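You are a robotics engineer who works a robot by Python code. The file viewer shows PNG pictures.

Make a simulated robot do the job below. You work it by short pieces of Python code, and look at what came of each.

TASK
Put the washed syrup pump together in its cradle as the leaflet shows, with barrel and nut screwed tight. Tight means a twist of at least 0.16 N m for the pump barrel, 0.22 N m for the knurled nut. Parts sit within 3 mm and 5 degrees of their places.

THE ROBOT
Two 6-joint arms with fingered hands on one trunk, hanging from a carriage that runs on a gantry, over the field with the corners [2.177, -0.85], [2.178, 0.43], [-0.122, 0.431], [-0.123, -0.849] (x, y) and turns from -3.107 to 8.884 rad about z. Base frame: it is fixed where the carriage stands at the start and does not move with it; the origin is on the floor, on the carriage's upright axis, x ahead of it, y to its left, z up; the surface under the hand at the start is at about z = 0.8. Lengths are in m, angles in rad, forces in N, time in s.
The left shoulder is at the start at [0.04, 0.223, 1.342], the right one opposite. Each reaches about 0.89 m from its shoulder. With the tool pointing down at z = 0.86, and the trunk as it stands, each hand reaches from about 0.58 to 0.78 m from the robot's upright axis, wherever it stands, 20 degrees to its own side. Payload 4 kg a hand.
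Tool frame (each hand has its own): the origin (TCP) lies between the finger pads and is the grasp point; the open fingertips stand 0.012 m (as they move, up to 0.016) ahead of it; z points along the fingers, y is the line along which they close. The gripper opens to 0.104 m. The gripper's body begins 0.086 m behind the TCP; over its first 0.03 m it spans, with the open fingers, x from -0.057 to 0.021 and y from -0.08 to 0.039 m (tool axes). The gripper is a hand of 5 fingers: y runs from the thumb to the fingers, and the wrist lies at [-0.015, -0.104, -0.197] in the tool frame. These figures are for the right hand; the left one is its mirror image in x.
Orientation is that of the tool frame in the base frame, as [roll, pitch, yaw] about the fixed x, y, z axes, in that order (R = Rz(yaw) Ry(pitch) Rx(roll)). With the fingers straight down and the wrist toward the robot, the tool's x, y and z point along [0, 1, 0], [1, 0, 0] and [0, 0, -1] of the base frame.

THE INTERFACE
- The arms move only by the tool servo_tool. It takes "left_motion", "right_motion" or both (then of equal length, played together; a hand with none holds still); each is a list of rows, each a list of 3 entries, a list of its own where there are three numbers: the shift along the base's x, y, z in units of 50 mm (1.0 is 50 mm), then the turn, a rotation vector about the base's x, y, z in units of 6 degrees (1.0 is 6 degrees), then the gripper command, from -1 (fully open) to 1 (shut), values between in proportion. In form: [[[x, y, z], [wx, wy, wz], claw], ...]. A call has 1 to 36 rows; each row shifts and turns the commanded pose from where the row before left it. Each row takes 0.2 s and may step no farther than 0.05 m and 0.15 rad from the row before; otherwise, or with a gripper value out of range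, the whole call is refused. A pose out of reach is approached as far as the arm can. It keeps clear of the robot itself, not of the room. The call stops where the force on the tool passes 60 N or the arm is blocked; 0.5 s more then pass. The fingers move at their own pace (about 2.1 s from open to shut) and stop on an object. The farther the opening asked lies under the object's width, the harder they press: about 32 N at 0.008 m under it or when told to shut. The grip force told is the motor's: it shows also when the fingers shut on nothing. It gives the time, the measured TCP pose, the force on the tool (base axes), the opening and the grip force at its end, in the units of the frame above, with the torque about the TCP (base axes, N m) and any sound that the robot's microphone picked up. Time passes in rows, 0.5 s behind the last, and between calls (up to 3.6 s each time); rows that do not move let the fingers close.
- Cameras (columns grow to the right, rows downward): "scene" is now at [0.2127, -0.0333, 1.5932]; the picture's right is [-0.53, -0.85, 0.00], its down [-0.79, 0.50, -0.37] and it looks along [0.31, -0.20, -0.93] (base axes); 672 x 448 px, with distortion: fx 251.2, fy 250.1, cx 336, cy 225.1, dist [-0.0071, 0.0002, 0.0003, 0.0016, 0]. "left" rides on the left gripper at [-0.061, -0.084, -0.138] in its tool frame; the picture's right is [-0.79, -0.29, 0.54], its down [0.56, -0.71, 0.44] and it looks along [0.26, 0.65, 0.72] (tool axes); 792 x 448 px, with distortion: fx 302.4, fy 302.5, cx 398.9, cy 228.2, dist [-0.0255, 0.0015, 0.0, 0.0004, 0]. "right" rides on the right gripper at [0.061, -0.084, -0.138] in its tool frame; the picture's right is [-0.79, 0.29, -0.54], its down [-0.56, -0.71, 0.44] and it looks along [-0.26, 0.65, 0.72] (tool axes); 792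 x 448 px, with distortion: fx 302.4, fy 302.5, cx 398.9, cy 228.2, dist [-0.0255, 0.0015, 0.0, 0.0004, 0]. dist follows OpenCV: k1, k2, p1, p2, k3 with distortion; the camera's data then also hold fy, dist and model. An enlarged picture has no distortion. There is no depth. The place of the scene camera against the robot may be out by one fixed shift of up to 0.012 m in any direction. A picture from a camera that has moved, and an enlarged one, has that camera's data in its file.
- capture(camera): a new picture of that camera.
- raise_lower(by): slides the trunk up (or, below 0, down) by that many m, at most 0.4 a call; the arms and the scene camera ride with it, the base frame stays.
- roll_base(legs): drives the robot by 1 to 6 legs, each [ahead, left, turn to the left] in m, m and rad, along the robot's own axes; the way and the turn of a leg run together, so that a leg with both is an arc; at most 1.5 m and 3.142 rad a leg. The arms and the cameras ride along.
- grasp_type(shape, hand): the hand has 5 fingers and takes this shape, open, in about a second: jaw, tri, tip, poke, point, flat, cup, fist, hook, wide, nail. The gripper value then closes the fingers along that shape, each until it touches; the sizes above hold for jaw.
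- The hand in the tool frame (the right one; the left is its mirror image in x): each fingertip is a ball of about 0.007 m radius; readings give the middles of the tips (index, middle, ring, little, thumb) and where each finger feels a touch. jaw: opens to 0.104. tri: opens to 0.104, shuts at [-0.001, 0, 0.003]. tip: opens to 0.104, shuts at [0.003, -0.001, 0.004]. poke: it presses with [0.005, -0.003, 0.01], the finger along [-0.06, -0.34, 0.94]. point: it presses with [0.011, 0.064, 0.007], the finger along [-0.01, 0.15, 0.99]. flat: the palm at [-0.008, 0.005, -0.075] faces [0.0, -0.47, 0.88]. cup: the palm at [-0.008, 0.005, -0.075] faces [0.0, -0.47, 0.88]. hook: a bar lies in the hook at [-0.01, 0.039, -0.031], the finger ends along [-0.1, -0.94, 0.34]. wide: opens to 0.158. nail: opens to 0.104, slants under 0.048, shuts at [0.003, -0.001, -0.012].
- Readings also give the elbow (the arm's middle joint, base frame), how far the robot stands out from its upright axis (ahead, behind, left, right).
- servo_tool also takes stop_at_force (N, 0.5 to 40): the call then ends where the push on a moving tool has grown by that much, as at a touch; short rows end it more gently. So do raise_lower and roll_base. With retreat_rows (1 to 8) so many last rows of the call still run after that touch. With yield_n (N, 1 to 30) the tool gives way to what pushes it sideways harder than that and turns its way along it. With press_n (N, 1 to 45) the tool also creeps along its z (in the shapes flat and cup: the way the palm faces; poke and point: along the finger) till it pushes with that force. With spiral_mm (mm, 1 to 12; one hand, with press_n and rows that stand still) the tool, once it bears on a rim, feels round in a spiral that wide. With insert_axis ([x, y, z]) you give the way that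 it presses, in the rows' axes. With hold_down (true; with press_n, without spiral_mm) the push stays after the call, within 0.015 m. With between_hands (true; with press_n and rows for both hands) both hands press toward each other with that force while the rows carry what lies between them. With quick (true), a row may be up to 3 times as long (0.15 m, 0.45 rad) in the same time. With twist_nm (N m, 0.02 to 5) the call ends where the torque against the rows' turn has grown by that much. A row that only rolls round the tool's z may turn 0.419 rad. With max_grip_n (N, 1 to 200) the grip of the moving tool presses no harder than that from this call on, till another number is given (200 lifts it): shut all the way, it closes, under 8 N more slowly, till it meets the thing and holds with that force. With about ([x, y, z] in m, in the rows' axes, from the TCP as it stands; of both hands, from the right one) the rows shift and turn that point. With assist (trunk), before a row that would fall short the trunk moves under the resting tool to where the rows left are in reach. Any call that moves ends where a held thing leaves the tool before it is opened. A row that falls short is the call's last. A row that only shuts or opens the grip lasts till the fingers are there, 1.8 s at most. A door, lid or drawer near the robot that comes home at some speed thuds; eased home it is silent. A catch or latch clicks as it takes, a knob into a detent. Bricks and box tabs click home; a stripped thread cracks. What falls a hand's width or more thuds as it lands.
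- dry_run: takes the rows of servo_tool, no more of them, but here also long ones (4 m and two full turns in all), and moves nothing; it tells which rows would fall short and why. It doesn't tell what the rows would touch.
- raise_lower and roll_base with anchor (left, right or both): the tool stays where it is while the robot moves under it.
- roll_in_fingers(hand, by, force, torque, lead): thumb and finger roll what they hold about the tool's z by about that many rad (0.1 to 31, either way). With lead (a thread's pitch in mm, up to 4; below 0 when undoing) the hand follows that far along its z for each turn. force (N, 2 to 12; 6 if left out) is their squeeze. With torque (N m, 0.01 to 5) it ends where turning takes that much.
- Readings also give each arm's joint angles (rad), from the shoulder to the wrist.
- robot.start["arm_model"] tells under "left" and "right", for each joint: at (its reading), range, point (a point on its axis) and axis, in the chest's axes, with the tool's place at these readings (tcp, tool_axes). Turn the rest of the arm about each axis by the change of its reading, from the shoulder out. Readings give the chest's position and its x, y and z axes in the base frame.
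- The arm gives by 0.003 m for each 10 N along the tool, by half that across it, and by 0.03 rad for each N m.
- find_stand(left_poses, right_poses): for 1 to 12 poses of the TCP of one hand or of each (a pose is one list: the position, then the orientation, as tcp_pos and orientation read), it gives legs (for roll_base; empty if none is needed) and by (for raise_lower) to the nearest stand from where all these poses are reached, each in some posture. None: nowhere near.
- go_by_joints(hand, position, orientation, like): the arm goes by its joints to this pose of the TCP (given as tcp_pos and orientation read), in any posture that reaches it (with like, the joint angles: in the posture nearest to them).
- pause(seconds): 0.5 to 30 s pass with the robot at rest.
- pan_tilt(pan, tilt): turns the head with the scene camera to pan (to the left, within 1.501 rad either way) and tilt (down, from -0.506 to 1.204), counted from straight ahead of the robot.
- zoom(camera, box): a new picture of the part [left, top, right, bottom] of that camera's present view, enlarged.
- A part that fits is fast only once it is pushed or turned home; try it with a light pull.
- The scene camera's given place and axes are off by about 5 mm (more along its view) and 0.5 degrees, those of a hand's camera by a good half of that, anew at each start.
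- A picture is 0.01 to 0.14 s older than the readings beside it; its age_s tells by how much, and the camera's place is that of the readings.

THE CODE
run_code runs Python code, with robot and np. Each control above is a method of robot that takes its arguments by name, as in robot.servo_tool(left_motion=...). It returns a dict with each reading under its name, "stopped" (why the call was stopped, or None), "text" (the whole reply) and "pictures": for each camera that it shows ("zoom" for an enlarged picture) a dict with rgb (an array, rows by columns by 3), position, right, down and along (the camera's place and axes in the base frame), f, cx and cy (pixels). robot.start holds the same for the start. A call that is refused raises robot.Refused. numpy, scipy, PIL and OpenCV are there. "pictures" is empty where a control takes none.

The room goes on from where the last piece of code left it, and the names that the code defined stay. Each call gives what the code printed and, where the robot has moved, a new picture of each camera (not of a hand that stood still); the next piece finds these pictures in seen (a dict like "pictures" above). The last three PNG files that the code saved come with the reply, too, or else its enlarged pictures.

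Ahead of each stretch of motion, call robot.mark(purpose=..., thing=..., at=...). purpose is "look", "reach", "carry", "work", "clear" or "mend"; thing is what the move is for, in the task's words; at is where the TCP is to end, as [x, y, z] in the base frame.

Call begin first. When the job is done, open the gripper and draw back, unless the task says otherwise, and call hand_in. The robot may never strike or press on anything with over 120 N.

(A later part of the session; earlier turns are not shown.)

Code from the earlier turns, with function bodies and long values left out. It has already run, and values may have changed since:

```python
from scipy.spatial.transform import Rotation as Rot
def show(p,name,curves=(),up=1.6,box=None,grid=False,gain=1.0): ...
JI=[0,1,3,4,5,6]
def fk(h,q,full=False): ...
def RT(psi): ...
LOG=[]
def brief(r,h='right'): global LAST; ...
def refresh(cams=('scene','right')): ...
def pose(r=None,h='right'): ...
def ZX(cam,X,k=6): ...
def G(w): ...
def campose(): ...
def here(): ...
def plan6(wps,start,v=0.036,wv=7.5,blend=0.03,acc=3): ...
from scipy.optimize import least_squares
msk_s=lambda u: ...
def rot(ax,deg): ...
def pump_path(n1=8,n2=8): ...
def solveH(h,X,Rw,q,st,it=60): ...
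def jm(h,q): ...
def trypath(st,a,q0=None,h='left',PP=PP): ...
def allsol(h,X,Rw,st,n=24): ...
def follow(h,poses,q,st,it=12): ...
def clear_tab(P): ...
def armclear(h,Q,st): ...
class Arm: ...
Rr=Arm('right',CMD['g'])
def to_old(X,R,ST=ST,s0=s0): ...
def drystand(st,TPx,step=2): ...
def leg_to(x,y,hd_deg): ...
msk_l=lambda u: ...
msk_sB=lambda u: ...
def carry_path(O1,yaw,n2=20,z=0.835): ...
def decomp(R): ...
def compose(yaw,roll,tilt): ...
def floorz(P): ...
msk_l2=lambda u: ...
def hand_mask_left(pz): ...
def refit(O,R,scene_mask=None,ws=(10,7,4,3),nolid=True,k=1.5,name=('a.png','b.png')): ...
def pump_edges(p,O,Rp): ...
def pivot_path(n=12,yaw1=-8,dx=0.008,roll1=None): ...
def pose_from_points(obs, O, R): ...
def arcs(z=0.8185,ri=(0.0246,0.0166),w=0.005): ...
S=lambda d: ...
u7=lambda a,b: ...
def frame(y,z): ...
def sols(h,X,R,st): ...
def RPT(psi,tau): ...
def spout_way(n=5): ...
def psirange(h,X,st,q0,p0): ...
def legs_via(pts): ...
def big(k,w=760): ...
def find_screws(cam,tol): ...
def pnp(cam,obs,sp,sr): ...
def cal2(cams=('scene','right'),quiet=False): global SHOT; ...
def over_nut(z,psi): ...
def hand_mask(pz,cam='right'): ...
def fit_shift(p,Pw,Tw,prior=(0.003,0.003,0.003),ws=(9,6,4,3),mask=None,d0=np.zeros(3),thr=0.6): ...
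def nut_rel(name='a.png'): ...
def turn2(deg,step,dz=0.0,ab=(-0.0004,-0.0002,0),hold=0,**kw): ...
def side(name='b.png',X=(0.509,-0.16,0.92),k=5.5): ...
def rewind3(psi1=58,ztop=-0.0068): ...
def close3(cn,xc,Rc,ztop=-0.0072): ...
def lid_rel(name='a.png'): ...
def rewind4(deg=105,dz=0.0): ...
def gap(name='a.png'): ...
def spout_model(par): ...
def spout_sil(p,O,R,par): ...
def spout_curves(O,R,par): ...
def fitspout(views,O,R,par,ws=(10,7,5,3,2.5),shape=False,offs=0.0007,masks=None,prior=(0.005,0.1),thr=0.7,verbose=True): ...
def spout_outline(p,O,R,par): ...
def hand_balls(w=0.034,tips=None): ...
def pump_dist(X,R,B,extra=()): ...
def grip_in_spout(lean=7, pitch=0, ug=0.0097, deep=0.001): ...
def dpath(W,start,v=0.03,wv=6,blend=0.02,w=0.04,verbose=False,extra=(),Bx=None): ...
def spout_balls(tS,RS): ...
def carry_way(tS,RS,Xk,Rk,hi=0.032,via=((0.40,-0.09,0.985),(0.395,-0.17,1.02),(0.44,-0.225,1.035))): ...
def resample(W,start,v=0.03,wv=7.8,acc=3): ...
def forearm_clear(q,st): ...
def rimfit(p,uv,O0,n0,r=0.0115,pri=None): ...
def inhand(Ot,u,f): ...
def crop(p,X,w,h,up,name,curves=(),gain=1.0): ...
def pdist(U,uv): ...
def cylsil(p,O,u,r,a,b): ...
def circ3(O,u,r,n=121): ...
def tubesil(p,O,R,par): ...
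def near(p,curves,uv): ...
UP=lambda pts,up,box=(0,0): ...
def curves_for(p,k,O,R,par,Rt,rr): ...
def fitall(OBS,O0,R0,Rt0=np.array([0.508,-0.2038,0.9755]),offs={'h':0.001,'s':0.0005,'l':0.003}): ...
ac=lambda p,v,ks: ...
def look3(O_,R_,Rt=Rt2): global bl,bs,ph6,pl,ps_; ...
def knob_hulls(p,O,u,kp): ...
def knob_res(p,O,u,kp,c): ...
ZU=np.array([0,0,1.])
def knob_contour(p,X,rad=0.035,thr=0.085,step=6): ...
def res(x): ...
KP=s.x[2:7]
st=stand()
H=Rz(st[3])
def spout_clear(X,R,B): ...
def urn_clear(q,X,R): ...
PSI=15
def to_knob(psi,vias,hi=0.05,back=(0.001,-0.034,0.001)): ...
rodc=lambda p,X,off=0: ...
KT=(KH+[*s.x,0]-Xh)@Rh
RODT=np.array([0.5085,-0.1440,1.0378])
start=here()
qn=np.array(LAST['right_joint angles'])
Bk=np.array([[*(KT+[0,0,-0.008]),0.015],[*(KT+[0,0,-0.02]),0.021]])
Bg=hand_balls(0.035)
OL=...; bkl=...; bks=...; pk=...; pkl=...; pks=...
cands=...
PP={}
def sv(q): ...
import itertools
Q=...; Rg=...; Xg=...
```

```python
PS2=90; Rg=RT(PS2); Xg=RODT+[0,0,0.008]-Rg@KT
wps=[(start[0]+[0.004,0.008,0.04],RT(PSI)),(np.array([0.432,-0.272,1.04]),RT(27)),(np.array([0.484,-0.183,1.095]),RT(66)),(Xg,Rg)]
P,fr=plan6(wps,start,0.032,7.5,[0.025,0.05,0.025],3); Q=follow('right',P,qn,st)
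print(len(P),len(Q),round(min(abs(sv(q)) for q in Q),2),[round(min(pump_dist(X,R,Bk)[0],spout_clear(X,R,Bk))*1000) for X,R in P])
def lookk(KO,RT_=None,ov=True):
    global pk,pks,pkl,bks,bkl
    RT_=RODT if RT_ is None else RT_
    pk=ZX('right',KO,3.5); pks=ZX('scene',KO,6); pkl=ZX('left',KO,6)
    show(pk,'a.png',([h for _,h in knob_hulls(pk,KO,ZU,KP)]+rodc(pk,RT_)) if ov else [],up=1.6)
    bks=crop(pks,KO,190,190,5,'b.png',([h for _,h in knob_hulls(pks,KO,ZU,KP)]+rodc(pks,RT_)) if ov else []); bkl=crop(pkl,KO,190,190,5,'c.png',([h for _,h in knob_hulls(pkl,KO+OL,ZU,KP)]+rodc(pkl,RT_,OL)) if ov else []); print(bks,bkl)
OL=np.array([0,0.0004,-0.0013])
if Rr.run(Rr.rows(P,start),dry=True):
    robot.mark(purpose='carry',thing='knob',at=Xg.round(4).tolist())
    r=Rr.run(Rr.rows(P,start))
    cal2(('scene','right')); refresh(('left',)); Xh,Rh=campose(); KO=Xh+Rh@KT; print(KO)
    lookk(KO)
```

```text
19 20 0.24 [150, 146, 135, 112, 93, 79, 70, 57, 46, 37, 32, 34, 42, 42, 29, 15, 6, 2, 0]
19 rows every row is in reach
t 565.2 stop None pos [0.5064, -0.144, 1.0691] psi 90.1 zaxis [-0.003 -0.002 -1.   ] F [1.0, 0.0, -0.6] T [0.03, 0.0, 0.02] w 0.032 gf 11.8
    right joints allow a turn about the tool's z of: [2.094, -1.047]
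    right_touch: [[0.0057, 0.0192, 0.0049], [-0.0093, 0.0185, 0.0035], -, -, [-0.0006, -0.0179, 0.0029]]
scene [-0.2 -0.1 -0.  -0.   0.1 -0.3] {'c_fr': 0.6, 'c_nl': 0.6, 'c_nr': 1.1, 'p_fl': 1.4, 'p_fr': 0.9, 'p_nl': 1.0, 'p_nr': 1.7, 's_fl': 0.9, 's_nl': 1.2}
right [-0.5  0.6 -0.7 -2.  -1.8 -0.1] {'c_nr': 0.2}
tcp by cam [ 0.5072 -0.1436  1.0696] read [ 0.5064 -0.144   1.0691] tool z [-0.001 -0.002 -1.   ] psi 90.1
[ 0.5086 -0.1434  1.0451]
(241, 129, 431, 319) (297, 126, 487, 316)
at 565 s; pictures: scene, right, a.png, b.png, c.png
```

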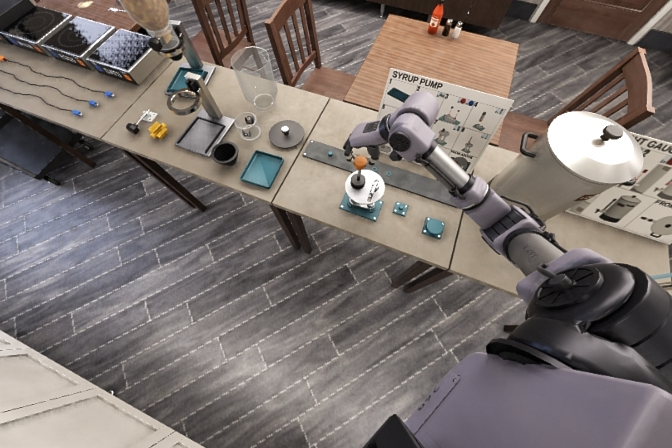

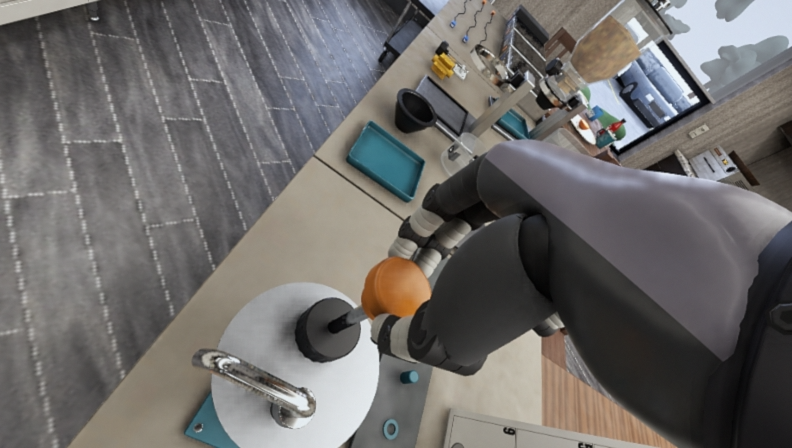

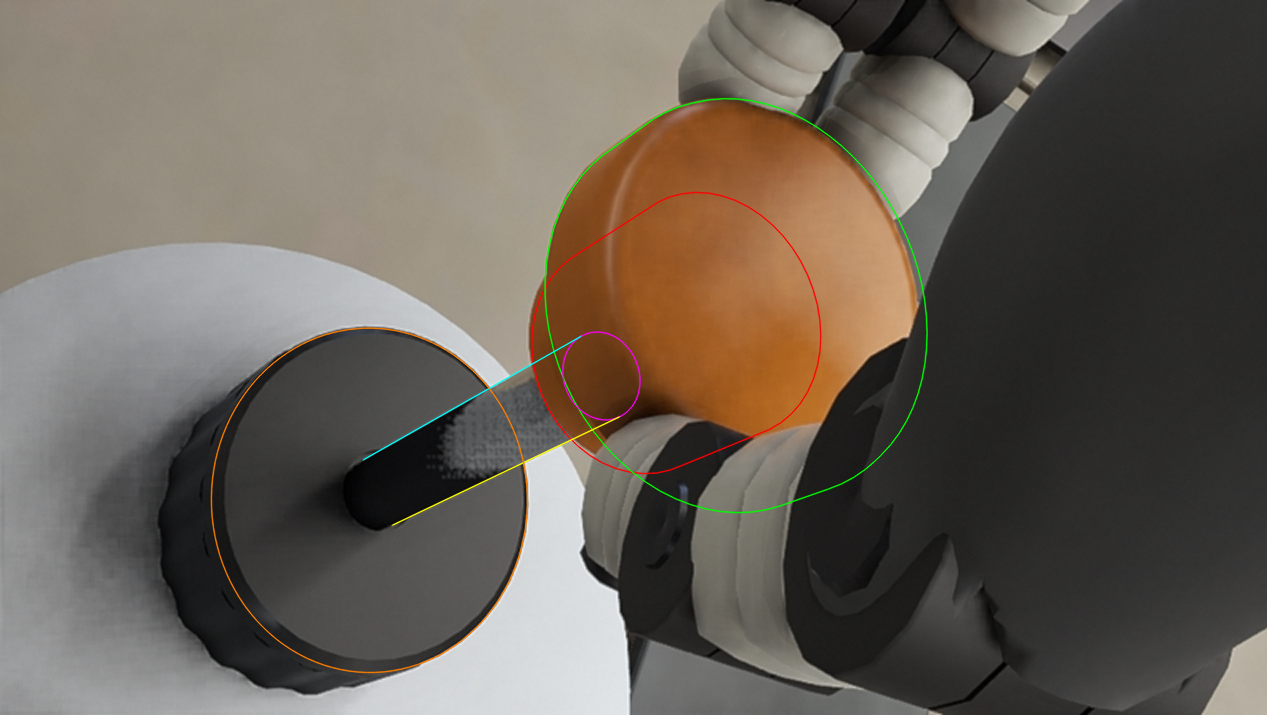

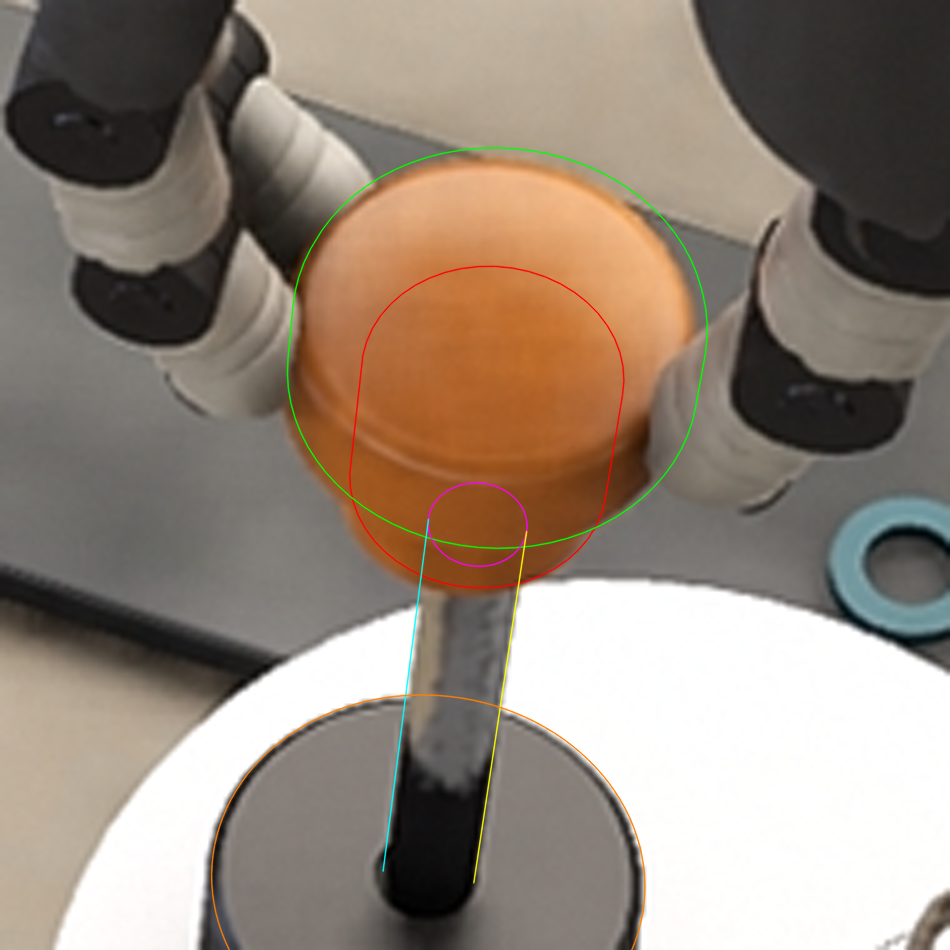

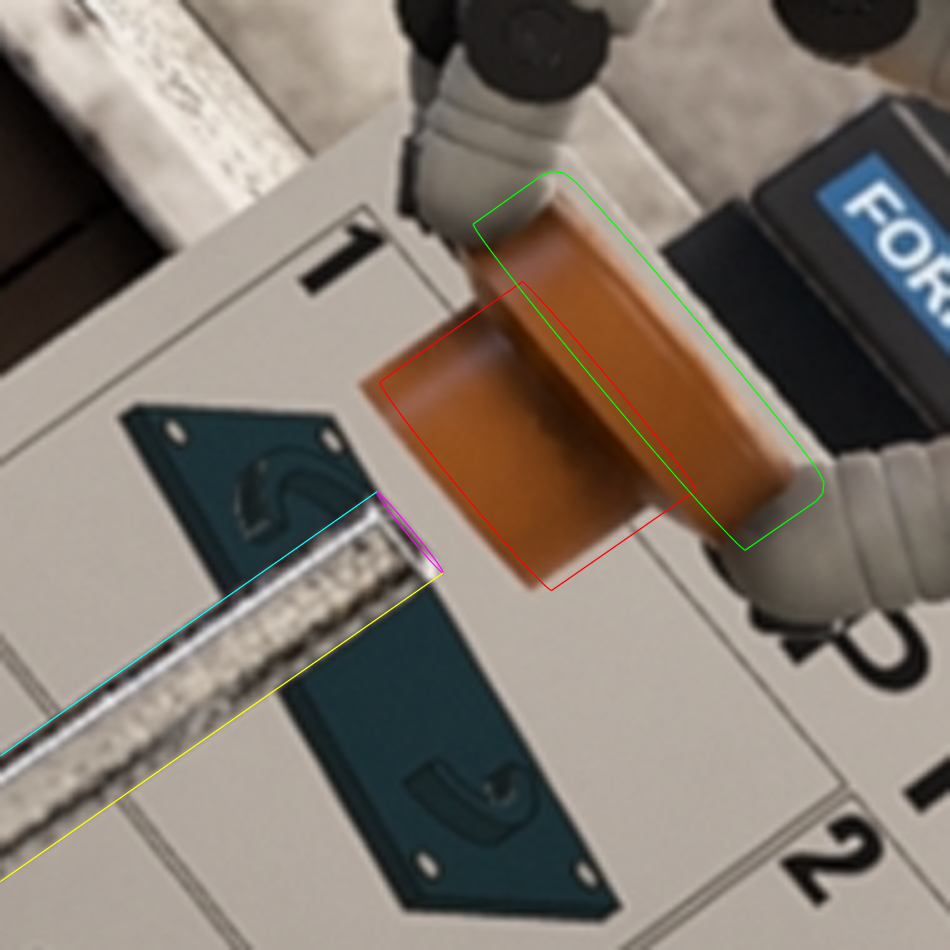

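```python
def fitknob(KO,rodpts,RT0=RODT,topl=None):
    V={'h':pk,'s':pks,'l':pkl}; C={k:knob_contour(p,KO+[0,0,0.015],rad=0.032,step=(14 if k=='h' else 5)) for k,p in V.items()}
    x=np.zeros(17)
    def un(x):
        u=np.array([x[3],x[4],1.]); return KO+x[:3],u/np.linalg.norm(u),RT0+x[5:8],dict(zip('hsl',x[8:].reshape(3,3)+[[0,0,0],[0,0,0],OL]))
    keep={k:np.ones(len(c),bool) for k,c in C.items()}
    def res(x):
        O,u,Rt,off=un(x); r=[]
        for k,p in V.items():
            mm=np.linalg.norm(KO-p['position'])/p['f']*1000
            r.append(knob_res(p,O+off[k],u,KP-[0.0001,0,0.0001,0,0],C[k][keep[k]])*mm/0.4)
            if k in rodpts: r.append(near(p,cylsil(p,Rt+off[k],ZU,0.005,-0.07,0.002),rodpts[k])*mm/0.15)
        if topl is not None: r.append(near(pkl,[circ3(Rt+off['l'],ZU,0.0045)],topl)*0.47/0.2)
        return np.concatenate(r+[x[5:8]/0.0007,x[8:11]/0.0015,x[11:14]/0.0005,x[14:]/0.002])
    for th in(2.5,1.2,0.7):
        O,u,Rt,off=un(x)
        for k,p in V.items(): keep[k]=knob_res(p,O+off[k],u,KP,C[k])*np.linalg.norm(KO-p['position'])/p['f']*1000>-th
        x=least_squares(res,x,x_scale=[1e-3]*3+[0.02]*2+[1e-3]*12,loss='cauchy').x
    O,u,Rt,off=un(x); print('knob',O.round(4),'rod',Rt.round(4),'d mm',((O-Rt)*1000).round(2),'u',u.round(3),{k:(v*1000).round(1) for k,v in off.items()},{k:(int(v.sum()),len(v)) for k,v in keep.items()})
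    cv=lambda k:[h for _,h in knob_hulls(V[k],O+off[k],u,KP)]+rodc(V[k],Rt,off[k])
    show(pk,'a.png',cv('h'),up=1.6); show(pks,'b.png',cv('s'),up=5,box=bks); show(pkl,'c.png',cv('l'),up=5,box=bkl)
    return O,u,Rt,off
rp={'h':UP([(380,451),(450,411),(490,388),(410,517),(480,484),(560,446)],1.6),'s':UP([(421,600),(410,690),(398,780),(520,600),(506,690),(492,780)],5,bks),'l':UP([(20,748),(200,622),(370,502),(30,866),(250,710),(425,585)],5,bkl)}
KO1,ku1,RT1,offk=fitknob(KO+[0,0.0005,-0.0015],rp,topl=UP([(395,520),(420,552)],5,bkl))
```

```text
knob [ 0.5086 -0.1421  1.043 ] rod [ 0.5086 -0.1443  1.0371] d mm [-0.04  2.18  5.87] u [0.033 0.001 0.999] {'h': array([-0.2, -0.1,  0.3]), 's': array([ 0. , -0.1, -0.3]), 'l': array([11.2,  0. , -1.4])} {'h': (99, 151), 's': (113, 145), 'l': (108, 124)}
at 565 s; pictures: a.png, b.png, c.png
```

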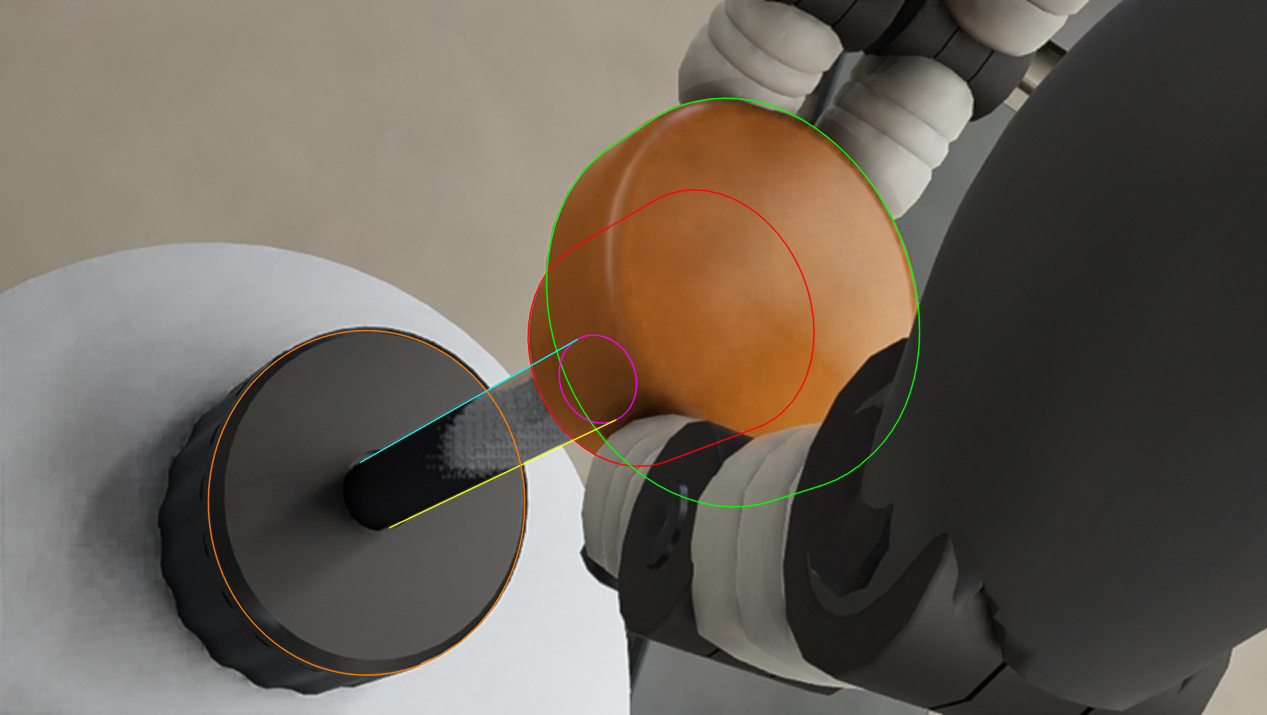

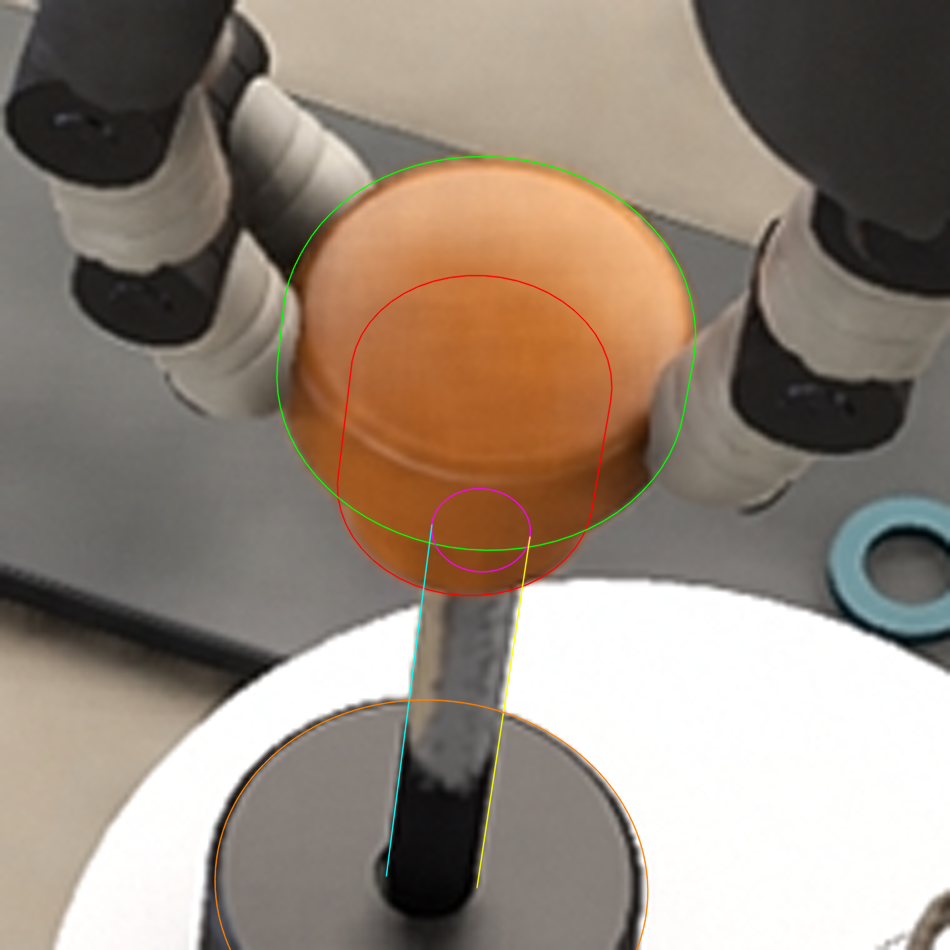

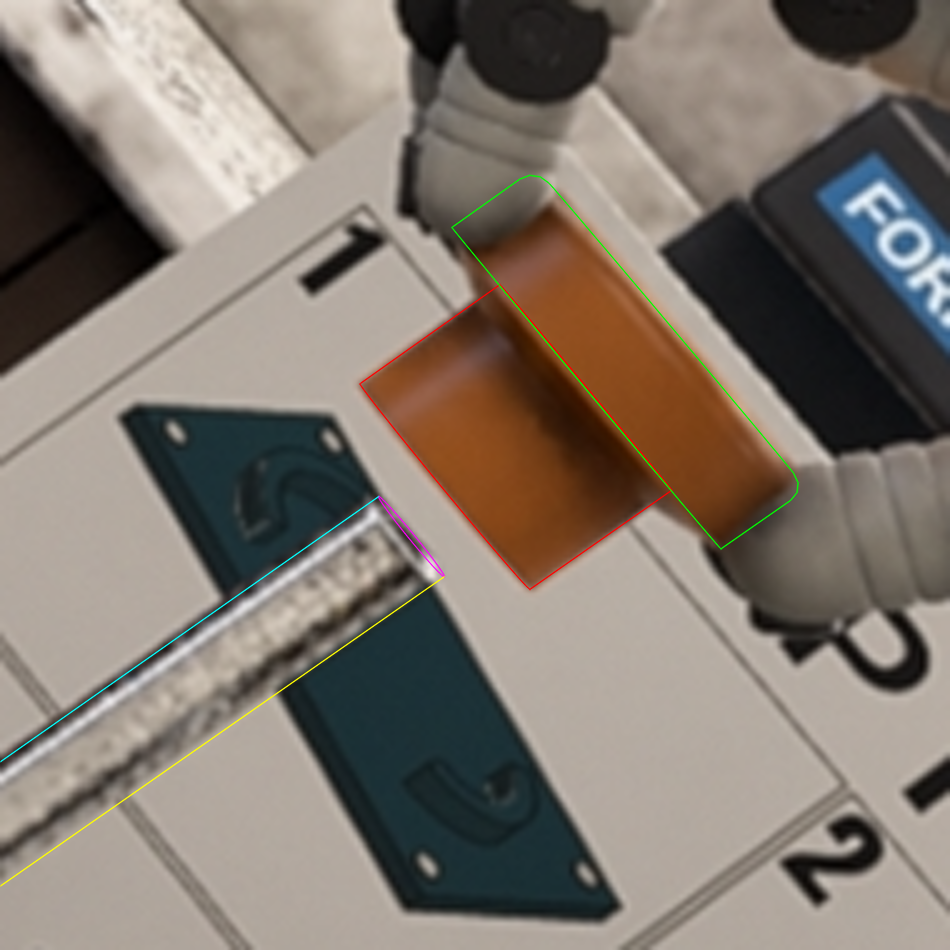

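```python
x0=campose()[0]; g=Rr.g
robot.mark(purpose='carry',thing='knob',at=(x0+[0,-0.002,-0.021]).round(4).tolist())
rows=[[S([0,-0.0013,-0.001]),[0,0,0],g],[S([0,-0.0007,-0.002]),[0,0,0],g]]+[[S([0,0,-0.002]),[0,0,0],g]]*2+[[S([0,0,-0.003]),[0,0,0],g]]*5
r=Rr.run(rows,stop_at_force=3)
cal2(('scene','right')); refresh(('left',)); dx=campose()[0]-x0; print('moved',dx)
KO=KO1+dx; OL=np.array([0,0.0003,-0.0014]); lookk(KO,RT1)
```

```text
t 567.8 stop stopped in row 9 (right hand): the force on the tool changed by as much as was asked; the commanded pose now lies on the row's line, as far along as the tool got pos [0.508, -0.1439, 1.0513] psi 90.0 zaxis [-0.003 -0.002 -1.   ] F [0.7, -0.6, 0.6] T [0.01, -0.01, -0.06] w 0.0323 gf 12.0
    right joints allow a turn about the tool's z of: [2.269, -1.222] | heard: snap | stopped in row 9 (right hand): the force on the tool changed by as much as was asked; the commanded pose now lies on the row's line, as far along as the tool got
    right_touch: [[0.0057, 0.0184, 0.0037], [-0.0091, 0.0175, 0.0042], -, -, [0.0009, -0.0188, 0.003]]
scene [-0.2 -0.1 -0.  -0.   0.2 -0.2] {'c_fr': 0.7, 'c_nl': 0.7, 'c_nr': 1.0, 'p_fl': 1.0, 'p_fr': 0.9, 'p_nl': 0.6, 'p_nr': 1.3, 's_fl': 0.6, 's_nl': 0.5}
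right [-0.2 -0.5  0.2  1.1 -0.1  0.7] {'c_nr': 0.1}
tcp by cam [ 0.5081 -0.145   1.0499] read [ 0.508  -0.1439  1.0513] tool z [-0.001 -0.001 -1.   ] psi 90.0
moved [ 0.0009 -0.0014 -0.0197]
(241, 129, 431, 319) (297, 126, 487, 316)
at 568 s; pictures: scene, right, a.png, b.png, c.png
```

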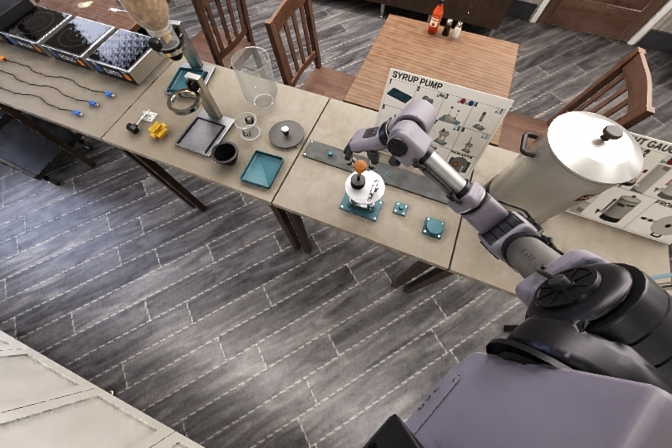

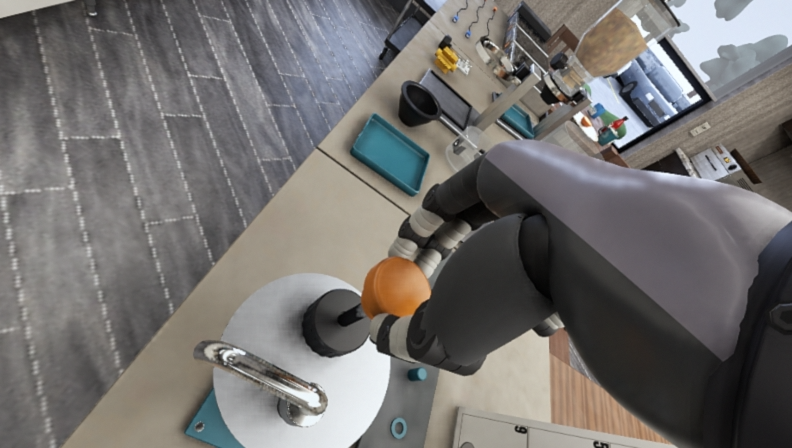

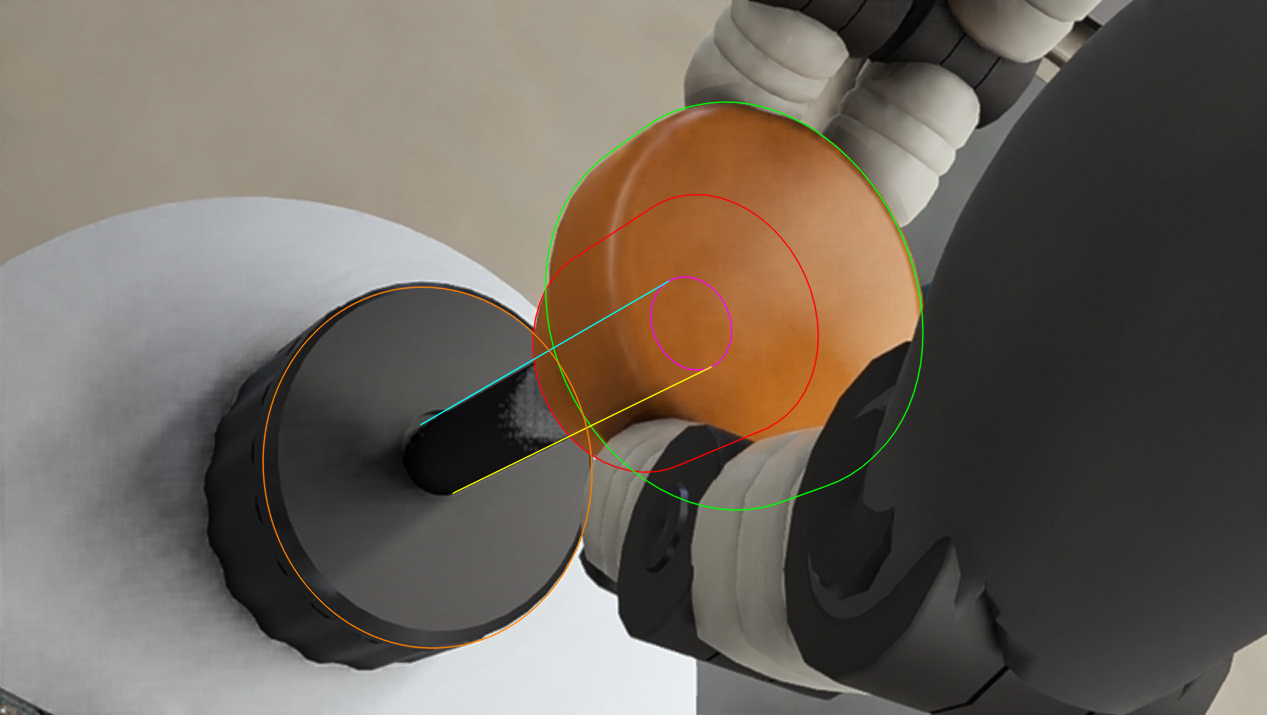

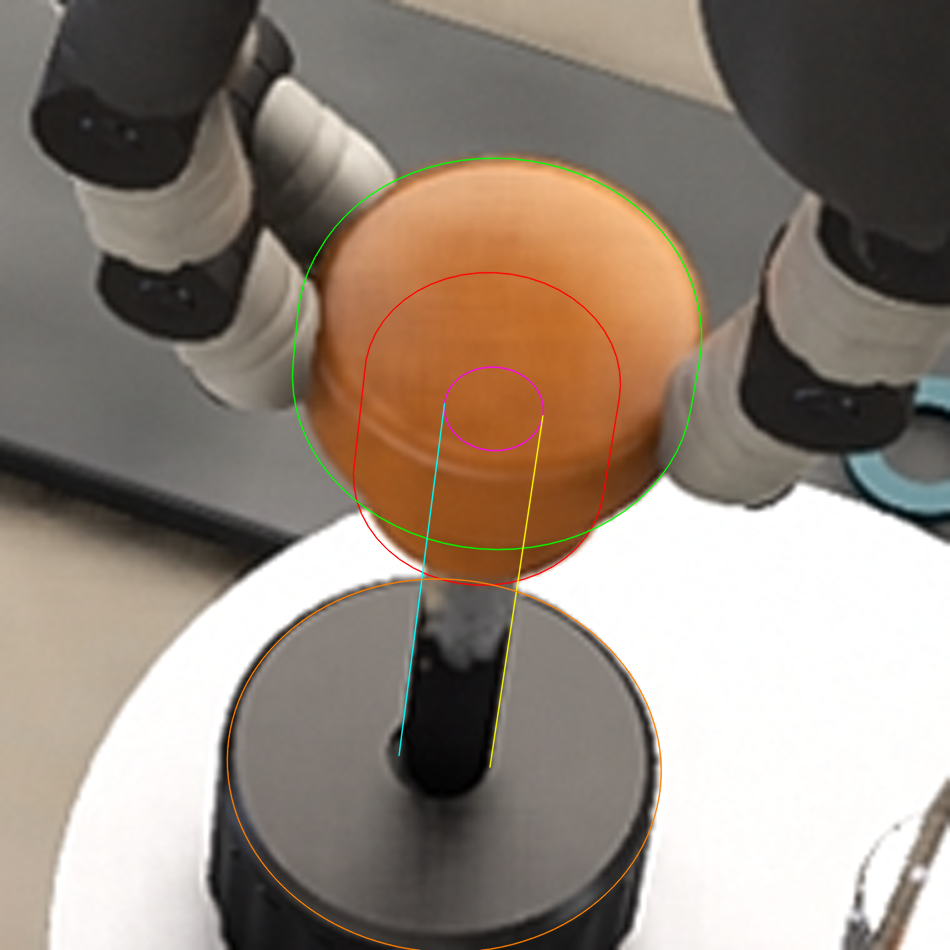

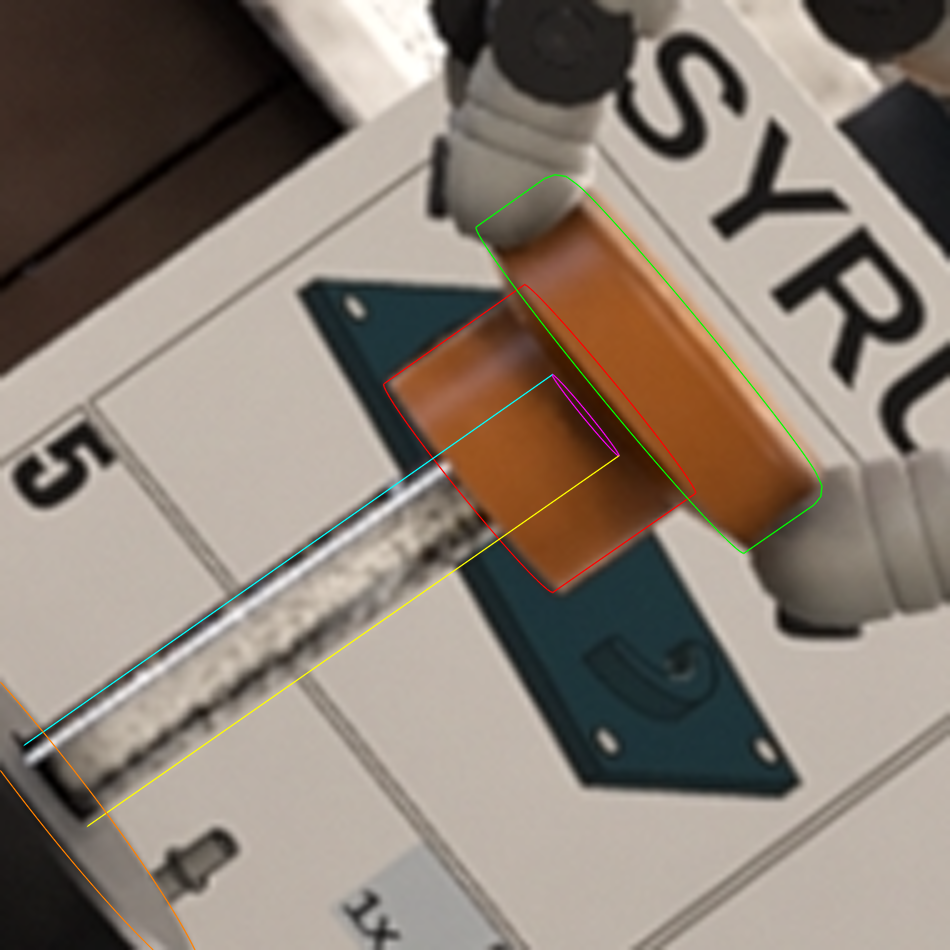

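```python
x1=campose()[0]; xr1=pose()[0]
def knob_z():
    p=ZX('left',KO,6); c=knob_contour(p,KO+[0,0,0.015],rad=0.032,step=5)
    s=least_squares(lambda x:knob_res(p,KO+OL+[0,x[0],x[1]],ZU,KP,c),[0,0],x_scale=1e-3,loss='cauchy',f_scale=0.6); return (s.x*1000).round(2)
print('before',knob_z())
robot.mark(purpose='work',thing='knob',at=(x1+[0,0,0.002]).round(4).tolist())
r=Rr.nudge([0,0,0.002],n=2,hold=3)
cal2(('scene','right')); refresh(('left',)); print('moved',campose()[0]-x1,pose()[0]-xr1,'after',knob_z())
side('a.png',X=(0.5,-0.16,0.96),k=5.5)
```

```text
before [-0.02  0.52]
t 568.8 stop None pos [0.5075, -0.1455, 1.0525] psi 90.0 zaxis [-0.003 -0.002 -1.   ] F [0.4, 0.2, 0.0] T [0.0, 0.02, 0.0] w 0.0319 gf 12.4
    right joints allow a turn about the tool's z of: [2.269, -1.222]
    right_mean force: [0.07, 0.28, -0.98]
    right_touch: [[0.0064, 0.0178, 0.0047], [-0.009, 0.0182, 0.0027], -, -, [-0.0002, -0.0193, 0.0024]]
scene [-0.2 -0.  -0.1 -0.   0.2 -0.4] {'c_fr': 0.5, 'c_nl': 0.9, 'c_nr': 0.8, 'p_fl': 1.8, 'p_fr': 0.5, 'p_nl': 0.9, 'p_nr': 1.7, 's_fl': 0.8, 's_nl': 0.9}
right [ 0.1 -0.9  0.6  2.2  0.7  0.8] {'c_nr': 0.2}
tcp by cam [ 0.5082 -0.1457  1.0519] read [ 0.5075 -0.1455  1.0525] tool z [-0.002 -0.    -1.   ] psi 90.0
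moved [ 0.     -0.0007  0.002 ] [-0.0005 -0.0016  0.0012] after [-0.26  2.1 ]
at 569 s; pictures: scene, a.png
```

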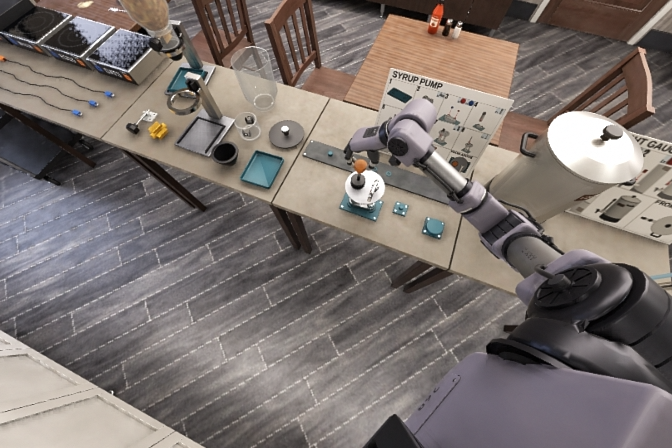

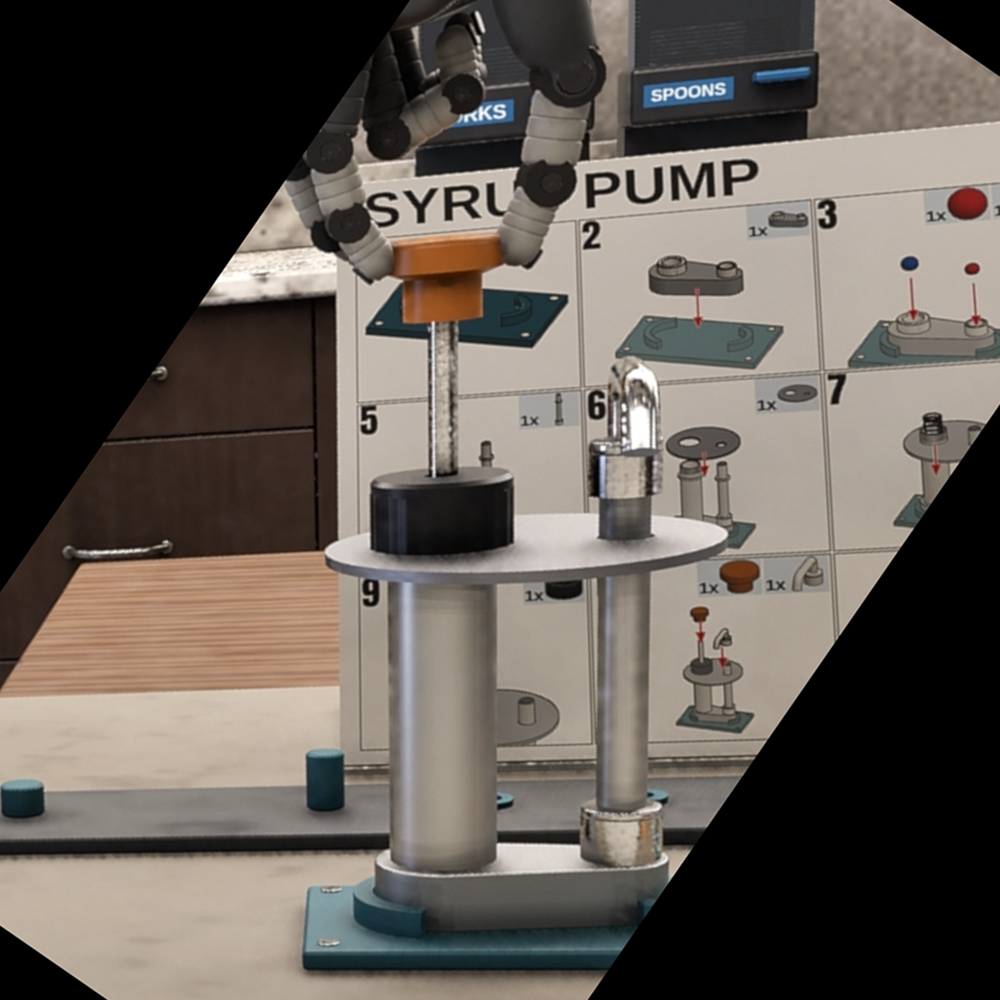

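```python
r=brief(robot.pause(seconds=2))
print([(l['clock'],l.get('right_mean force'),l.get('right_width'),l.get('right_tcp_pos')) for l in LOG if 'right_mean force' in l and l.get('right_finger_force',0)>1 and l['clock']<420][-40:])
```

```text
t 570.8 stop None pos [0.5075, -0.1454, 1.0526] psi 90.0 zaxis [-0.003 -0.002 -1.   ] F [0.5, -1.0, -1.2] T [0.01, 0.0, -0.01] w 0.0319 gf 12.3
    right_mean force: [0.07, 0.17, -0.77]
    right_touch: [[0.006, 0.0183, 0.0046], [-0.0091, 0.0181, 0.0039], -, -, [-0.0001, -0.019, 0.0025]]
[(13.6, [-0.25, -0.09, -0.03], 0.0002, [0.5297, -0.1735, 0.8259]), (17.8, [-0.52, -0.11, -0.2], 0.0433, [0.5109, -0.143, 0.8303]), (31.9, [0.3, -0.44, 0.26], 0.0369, [0.5201, 0.0403, 0.8188]), (40.0, [-0.15, 0.06, -0.05], 0.036, [0.4866, -0.0402, 0.8174]), (42.1, [0.23, -0.1, -3.98], 0.0373, [0.4842, -0.0377, 0.8247]), (44.1, [-0.04, 0.02, -4.19], 0.0372, [0.4842, -0.0377, 0.8246]), (44.8, [-0.34, 0.05, -4.31], 0.033, [0.4842, -0.0377, 0.8246]), (51.1, [0.38, 0.05, -0.03], 0.0307, [0.4972, -0.0146, 0.8168]), (52.6, [-0.29, 0.11, -4.07], 0.0301, [0.4985, -0.0118, 0.8246]), (67.9, [-0.03, -0.27, -0.02], 0.0106, [0.5888, -0.2523, 0.8138]), (71.7, [-0.25, 0.0, 0.48], 0.0094, [0.5892, -0.2523, 0.8132]), (84.7, [-0.05, 0.05, 0.25], 0.0053, [0.5889, 0.0696, 0.8138]), (98.4, [-0.1, -0.29, -0.04], 0.0327, [0.7517, 0.0427, 0.9257]), (99.3, [-0.15, 0.09, 0.2], 0.0255, [0.7517, 0.0426, 0.9257]), (104.4, [0.17, -0.44, -3.51], 0.0255, [0.5095, -0.1452, 0.9782]), (120.9, [0.12, -0.69, 0.01], 0.0291, [0.5077, -0.1441, 0.9598]), (208.0, [0.2, -0.71, -0.02], 0.0263, [0.5085, -0.1431, 0.9589]), (217.2, [-0.24, -0.1, 0.06], 0.0126, [0.6775, 0.0311, 0.9359]), (218.1, [0.36, 0.34, -0.02], 0.0105, [0.6775, 0.0311, 0.9359]), (235.8, [-0.1, 0.48, 1.21], 0.131, [0.5216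, -0.4464, 0.8161]), (236.5, [0.11, 0.45, 2.82], 0.1305, [0.5216, -0.4448, 0.8175]), (244.4, [-0.12, 1.34, 0.08], 0.0725, [0.5047, -0.4635, 0.8275]), (272.2, [0.07, 0.27, 0.09], 0.067, [0.485, -0.4454, 0.8325]), (273.7, [-0.1, -0.01, -0.29], 0.0591, [0.484, -0.4457, 0.8378]), (276.7, [-0.13, -0.12, -0.13], 0.0588, [0.484, -0.4457, 0.8378]), (283.5, [-0.21, -0.23, -0.12], 0.0684, [0.4968, -0.4286, 0.828]), (285.2, [0.02, -0.07, -1.1], 0.0682, [0.4967, -0.4289, 0.8372]), (286.7, [-0.04, -0.08, -1.39], 0.0678, [0.4967, -0.4288, 0.8371]), (288.7, [0.11, -0.01, -1.48], 0.0677, [0.4967, -0.4288, 0.8371]), (309.0, [0.02, -0.03, 0.16], 0.0201, [0.583, -0.0503, 0.8689]), (322.1, [-0.28, 0.05, 0.06], 0.0026, [0.6789, -0.0551, 0.8992]), (325.8, [-0.04, 0.24, -0.71], 0.0014, [0.5074, -0.1449, 1.0607]), (327.0, [0.18, -0.54, -0.62], 0.0015, [0.509, -0.1436, 1.0557]), (339.2, [-0.03, -0.01, -0.11], 0.0408, [0.466, -0.3071, 0.8216]), (343.2, [-0.2, -0.07, -0.49], 0.0391, [0.5083, -0.1413, 1.0645])]
at 571 s; pictures: scene
```

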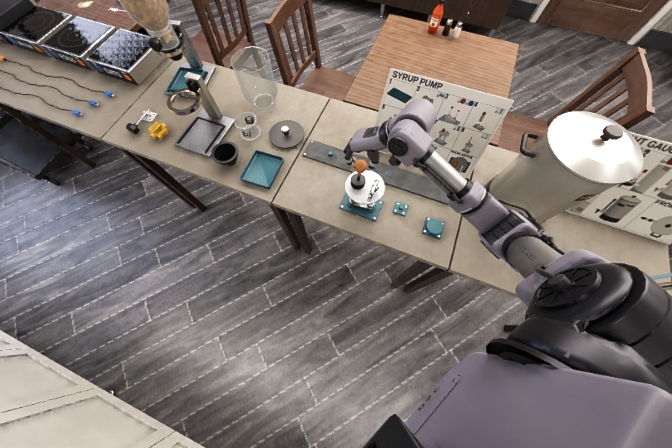

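```python
g=Rr.g; x1=campose()[0]
robot.mark(purpose='clear',thing='knob',at=(x1+[0,0,0.13]).round(4).tolist())
r=Rr.run([[S([0,0.0005,-0.0016]),[0,0,0],g],[[0,0,0],[0,0,0],G(0.06)]])
if 'right_touch' not in r['text'] and r['right_width']>0.052:
    refresh(('right',)); start=here()
    wps=[(start[0]+[0,0,0.05],start[1]),(start[0]+[0,0,0.13],start[1])]
    if Rr.fly(wps,dry=True,v=0.03,g=-1,gat=0.25):
        r=Rr.fly(wps,v=0.03,g=-1,gat=0.25,hold=1)
cal2(('scene','right')); 
side('a.png',X=(0.5,-0.17,0.94),k=5)
ps_=ZX('scene',np.array([0.49,-0.17,0.95]),6); show(ps_,'b.png',[],up=1.6)
pk=ZX('right',np.array([0.49,-0.17,0.98]),3); show(pk,'c.png',[],up=1.6)
```

```text
t 572.5 stop None pos [0.5076, -0.1443, 1.0516] psi 90.0 zaxis [-0.003 -0.002 -1.   ] F [0.3, -0.3, -0.9] T [0.01, 0.0, 0.0] w 0.0592 gf 0.1
    right joints allow a turn about the tool's z of: [2.269, -1.222]
8 rows every row is in reach
t 574.7 stop None pos [0.5083, -0.1453, 1.1785] psi 90.0 zaxis [-0.003 -0.004 -1.   ] F [-1.2, -1.0, 0.2] T [-0.01, 0.01, -0.03] w 0.099 gf 0.0
    right joints allow a turn about the tool's z of: [1.571, -0.873]
scene [-0.  -0.1  0.1 -0.1 -0.  -0.3] {'c_fr': 1.2, 'c_nl': 1.0, 'c_nr': 0.9, 'p_fl': 1.6, 'p_fr': 0.6, 'p_nl': 0.9, 'p_nr': 1.5, 's_fl': 0.8, 's_fr': 0.5, 's_nl': 0.9}
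right [ 0.2 -0.1  0.2  0.7  0.8 -0.4] {'c_nr': 0.1, 's_fl': 0.3, 's_nl': 0.3}
tcp by cam [ 0.5081 -0.146   1.1784] read [ 0.5083 -0.1453  1.1785] tool z [-0.001 -0.001 -1.   ] psi 90.0
at 575 s; pictures: scene, right, a.png, b.png, c.png
```

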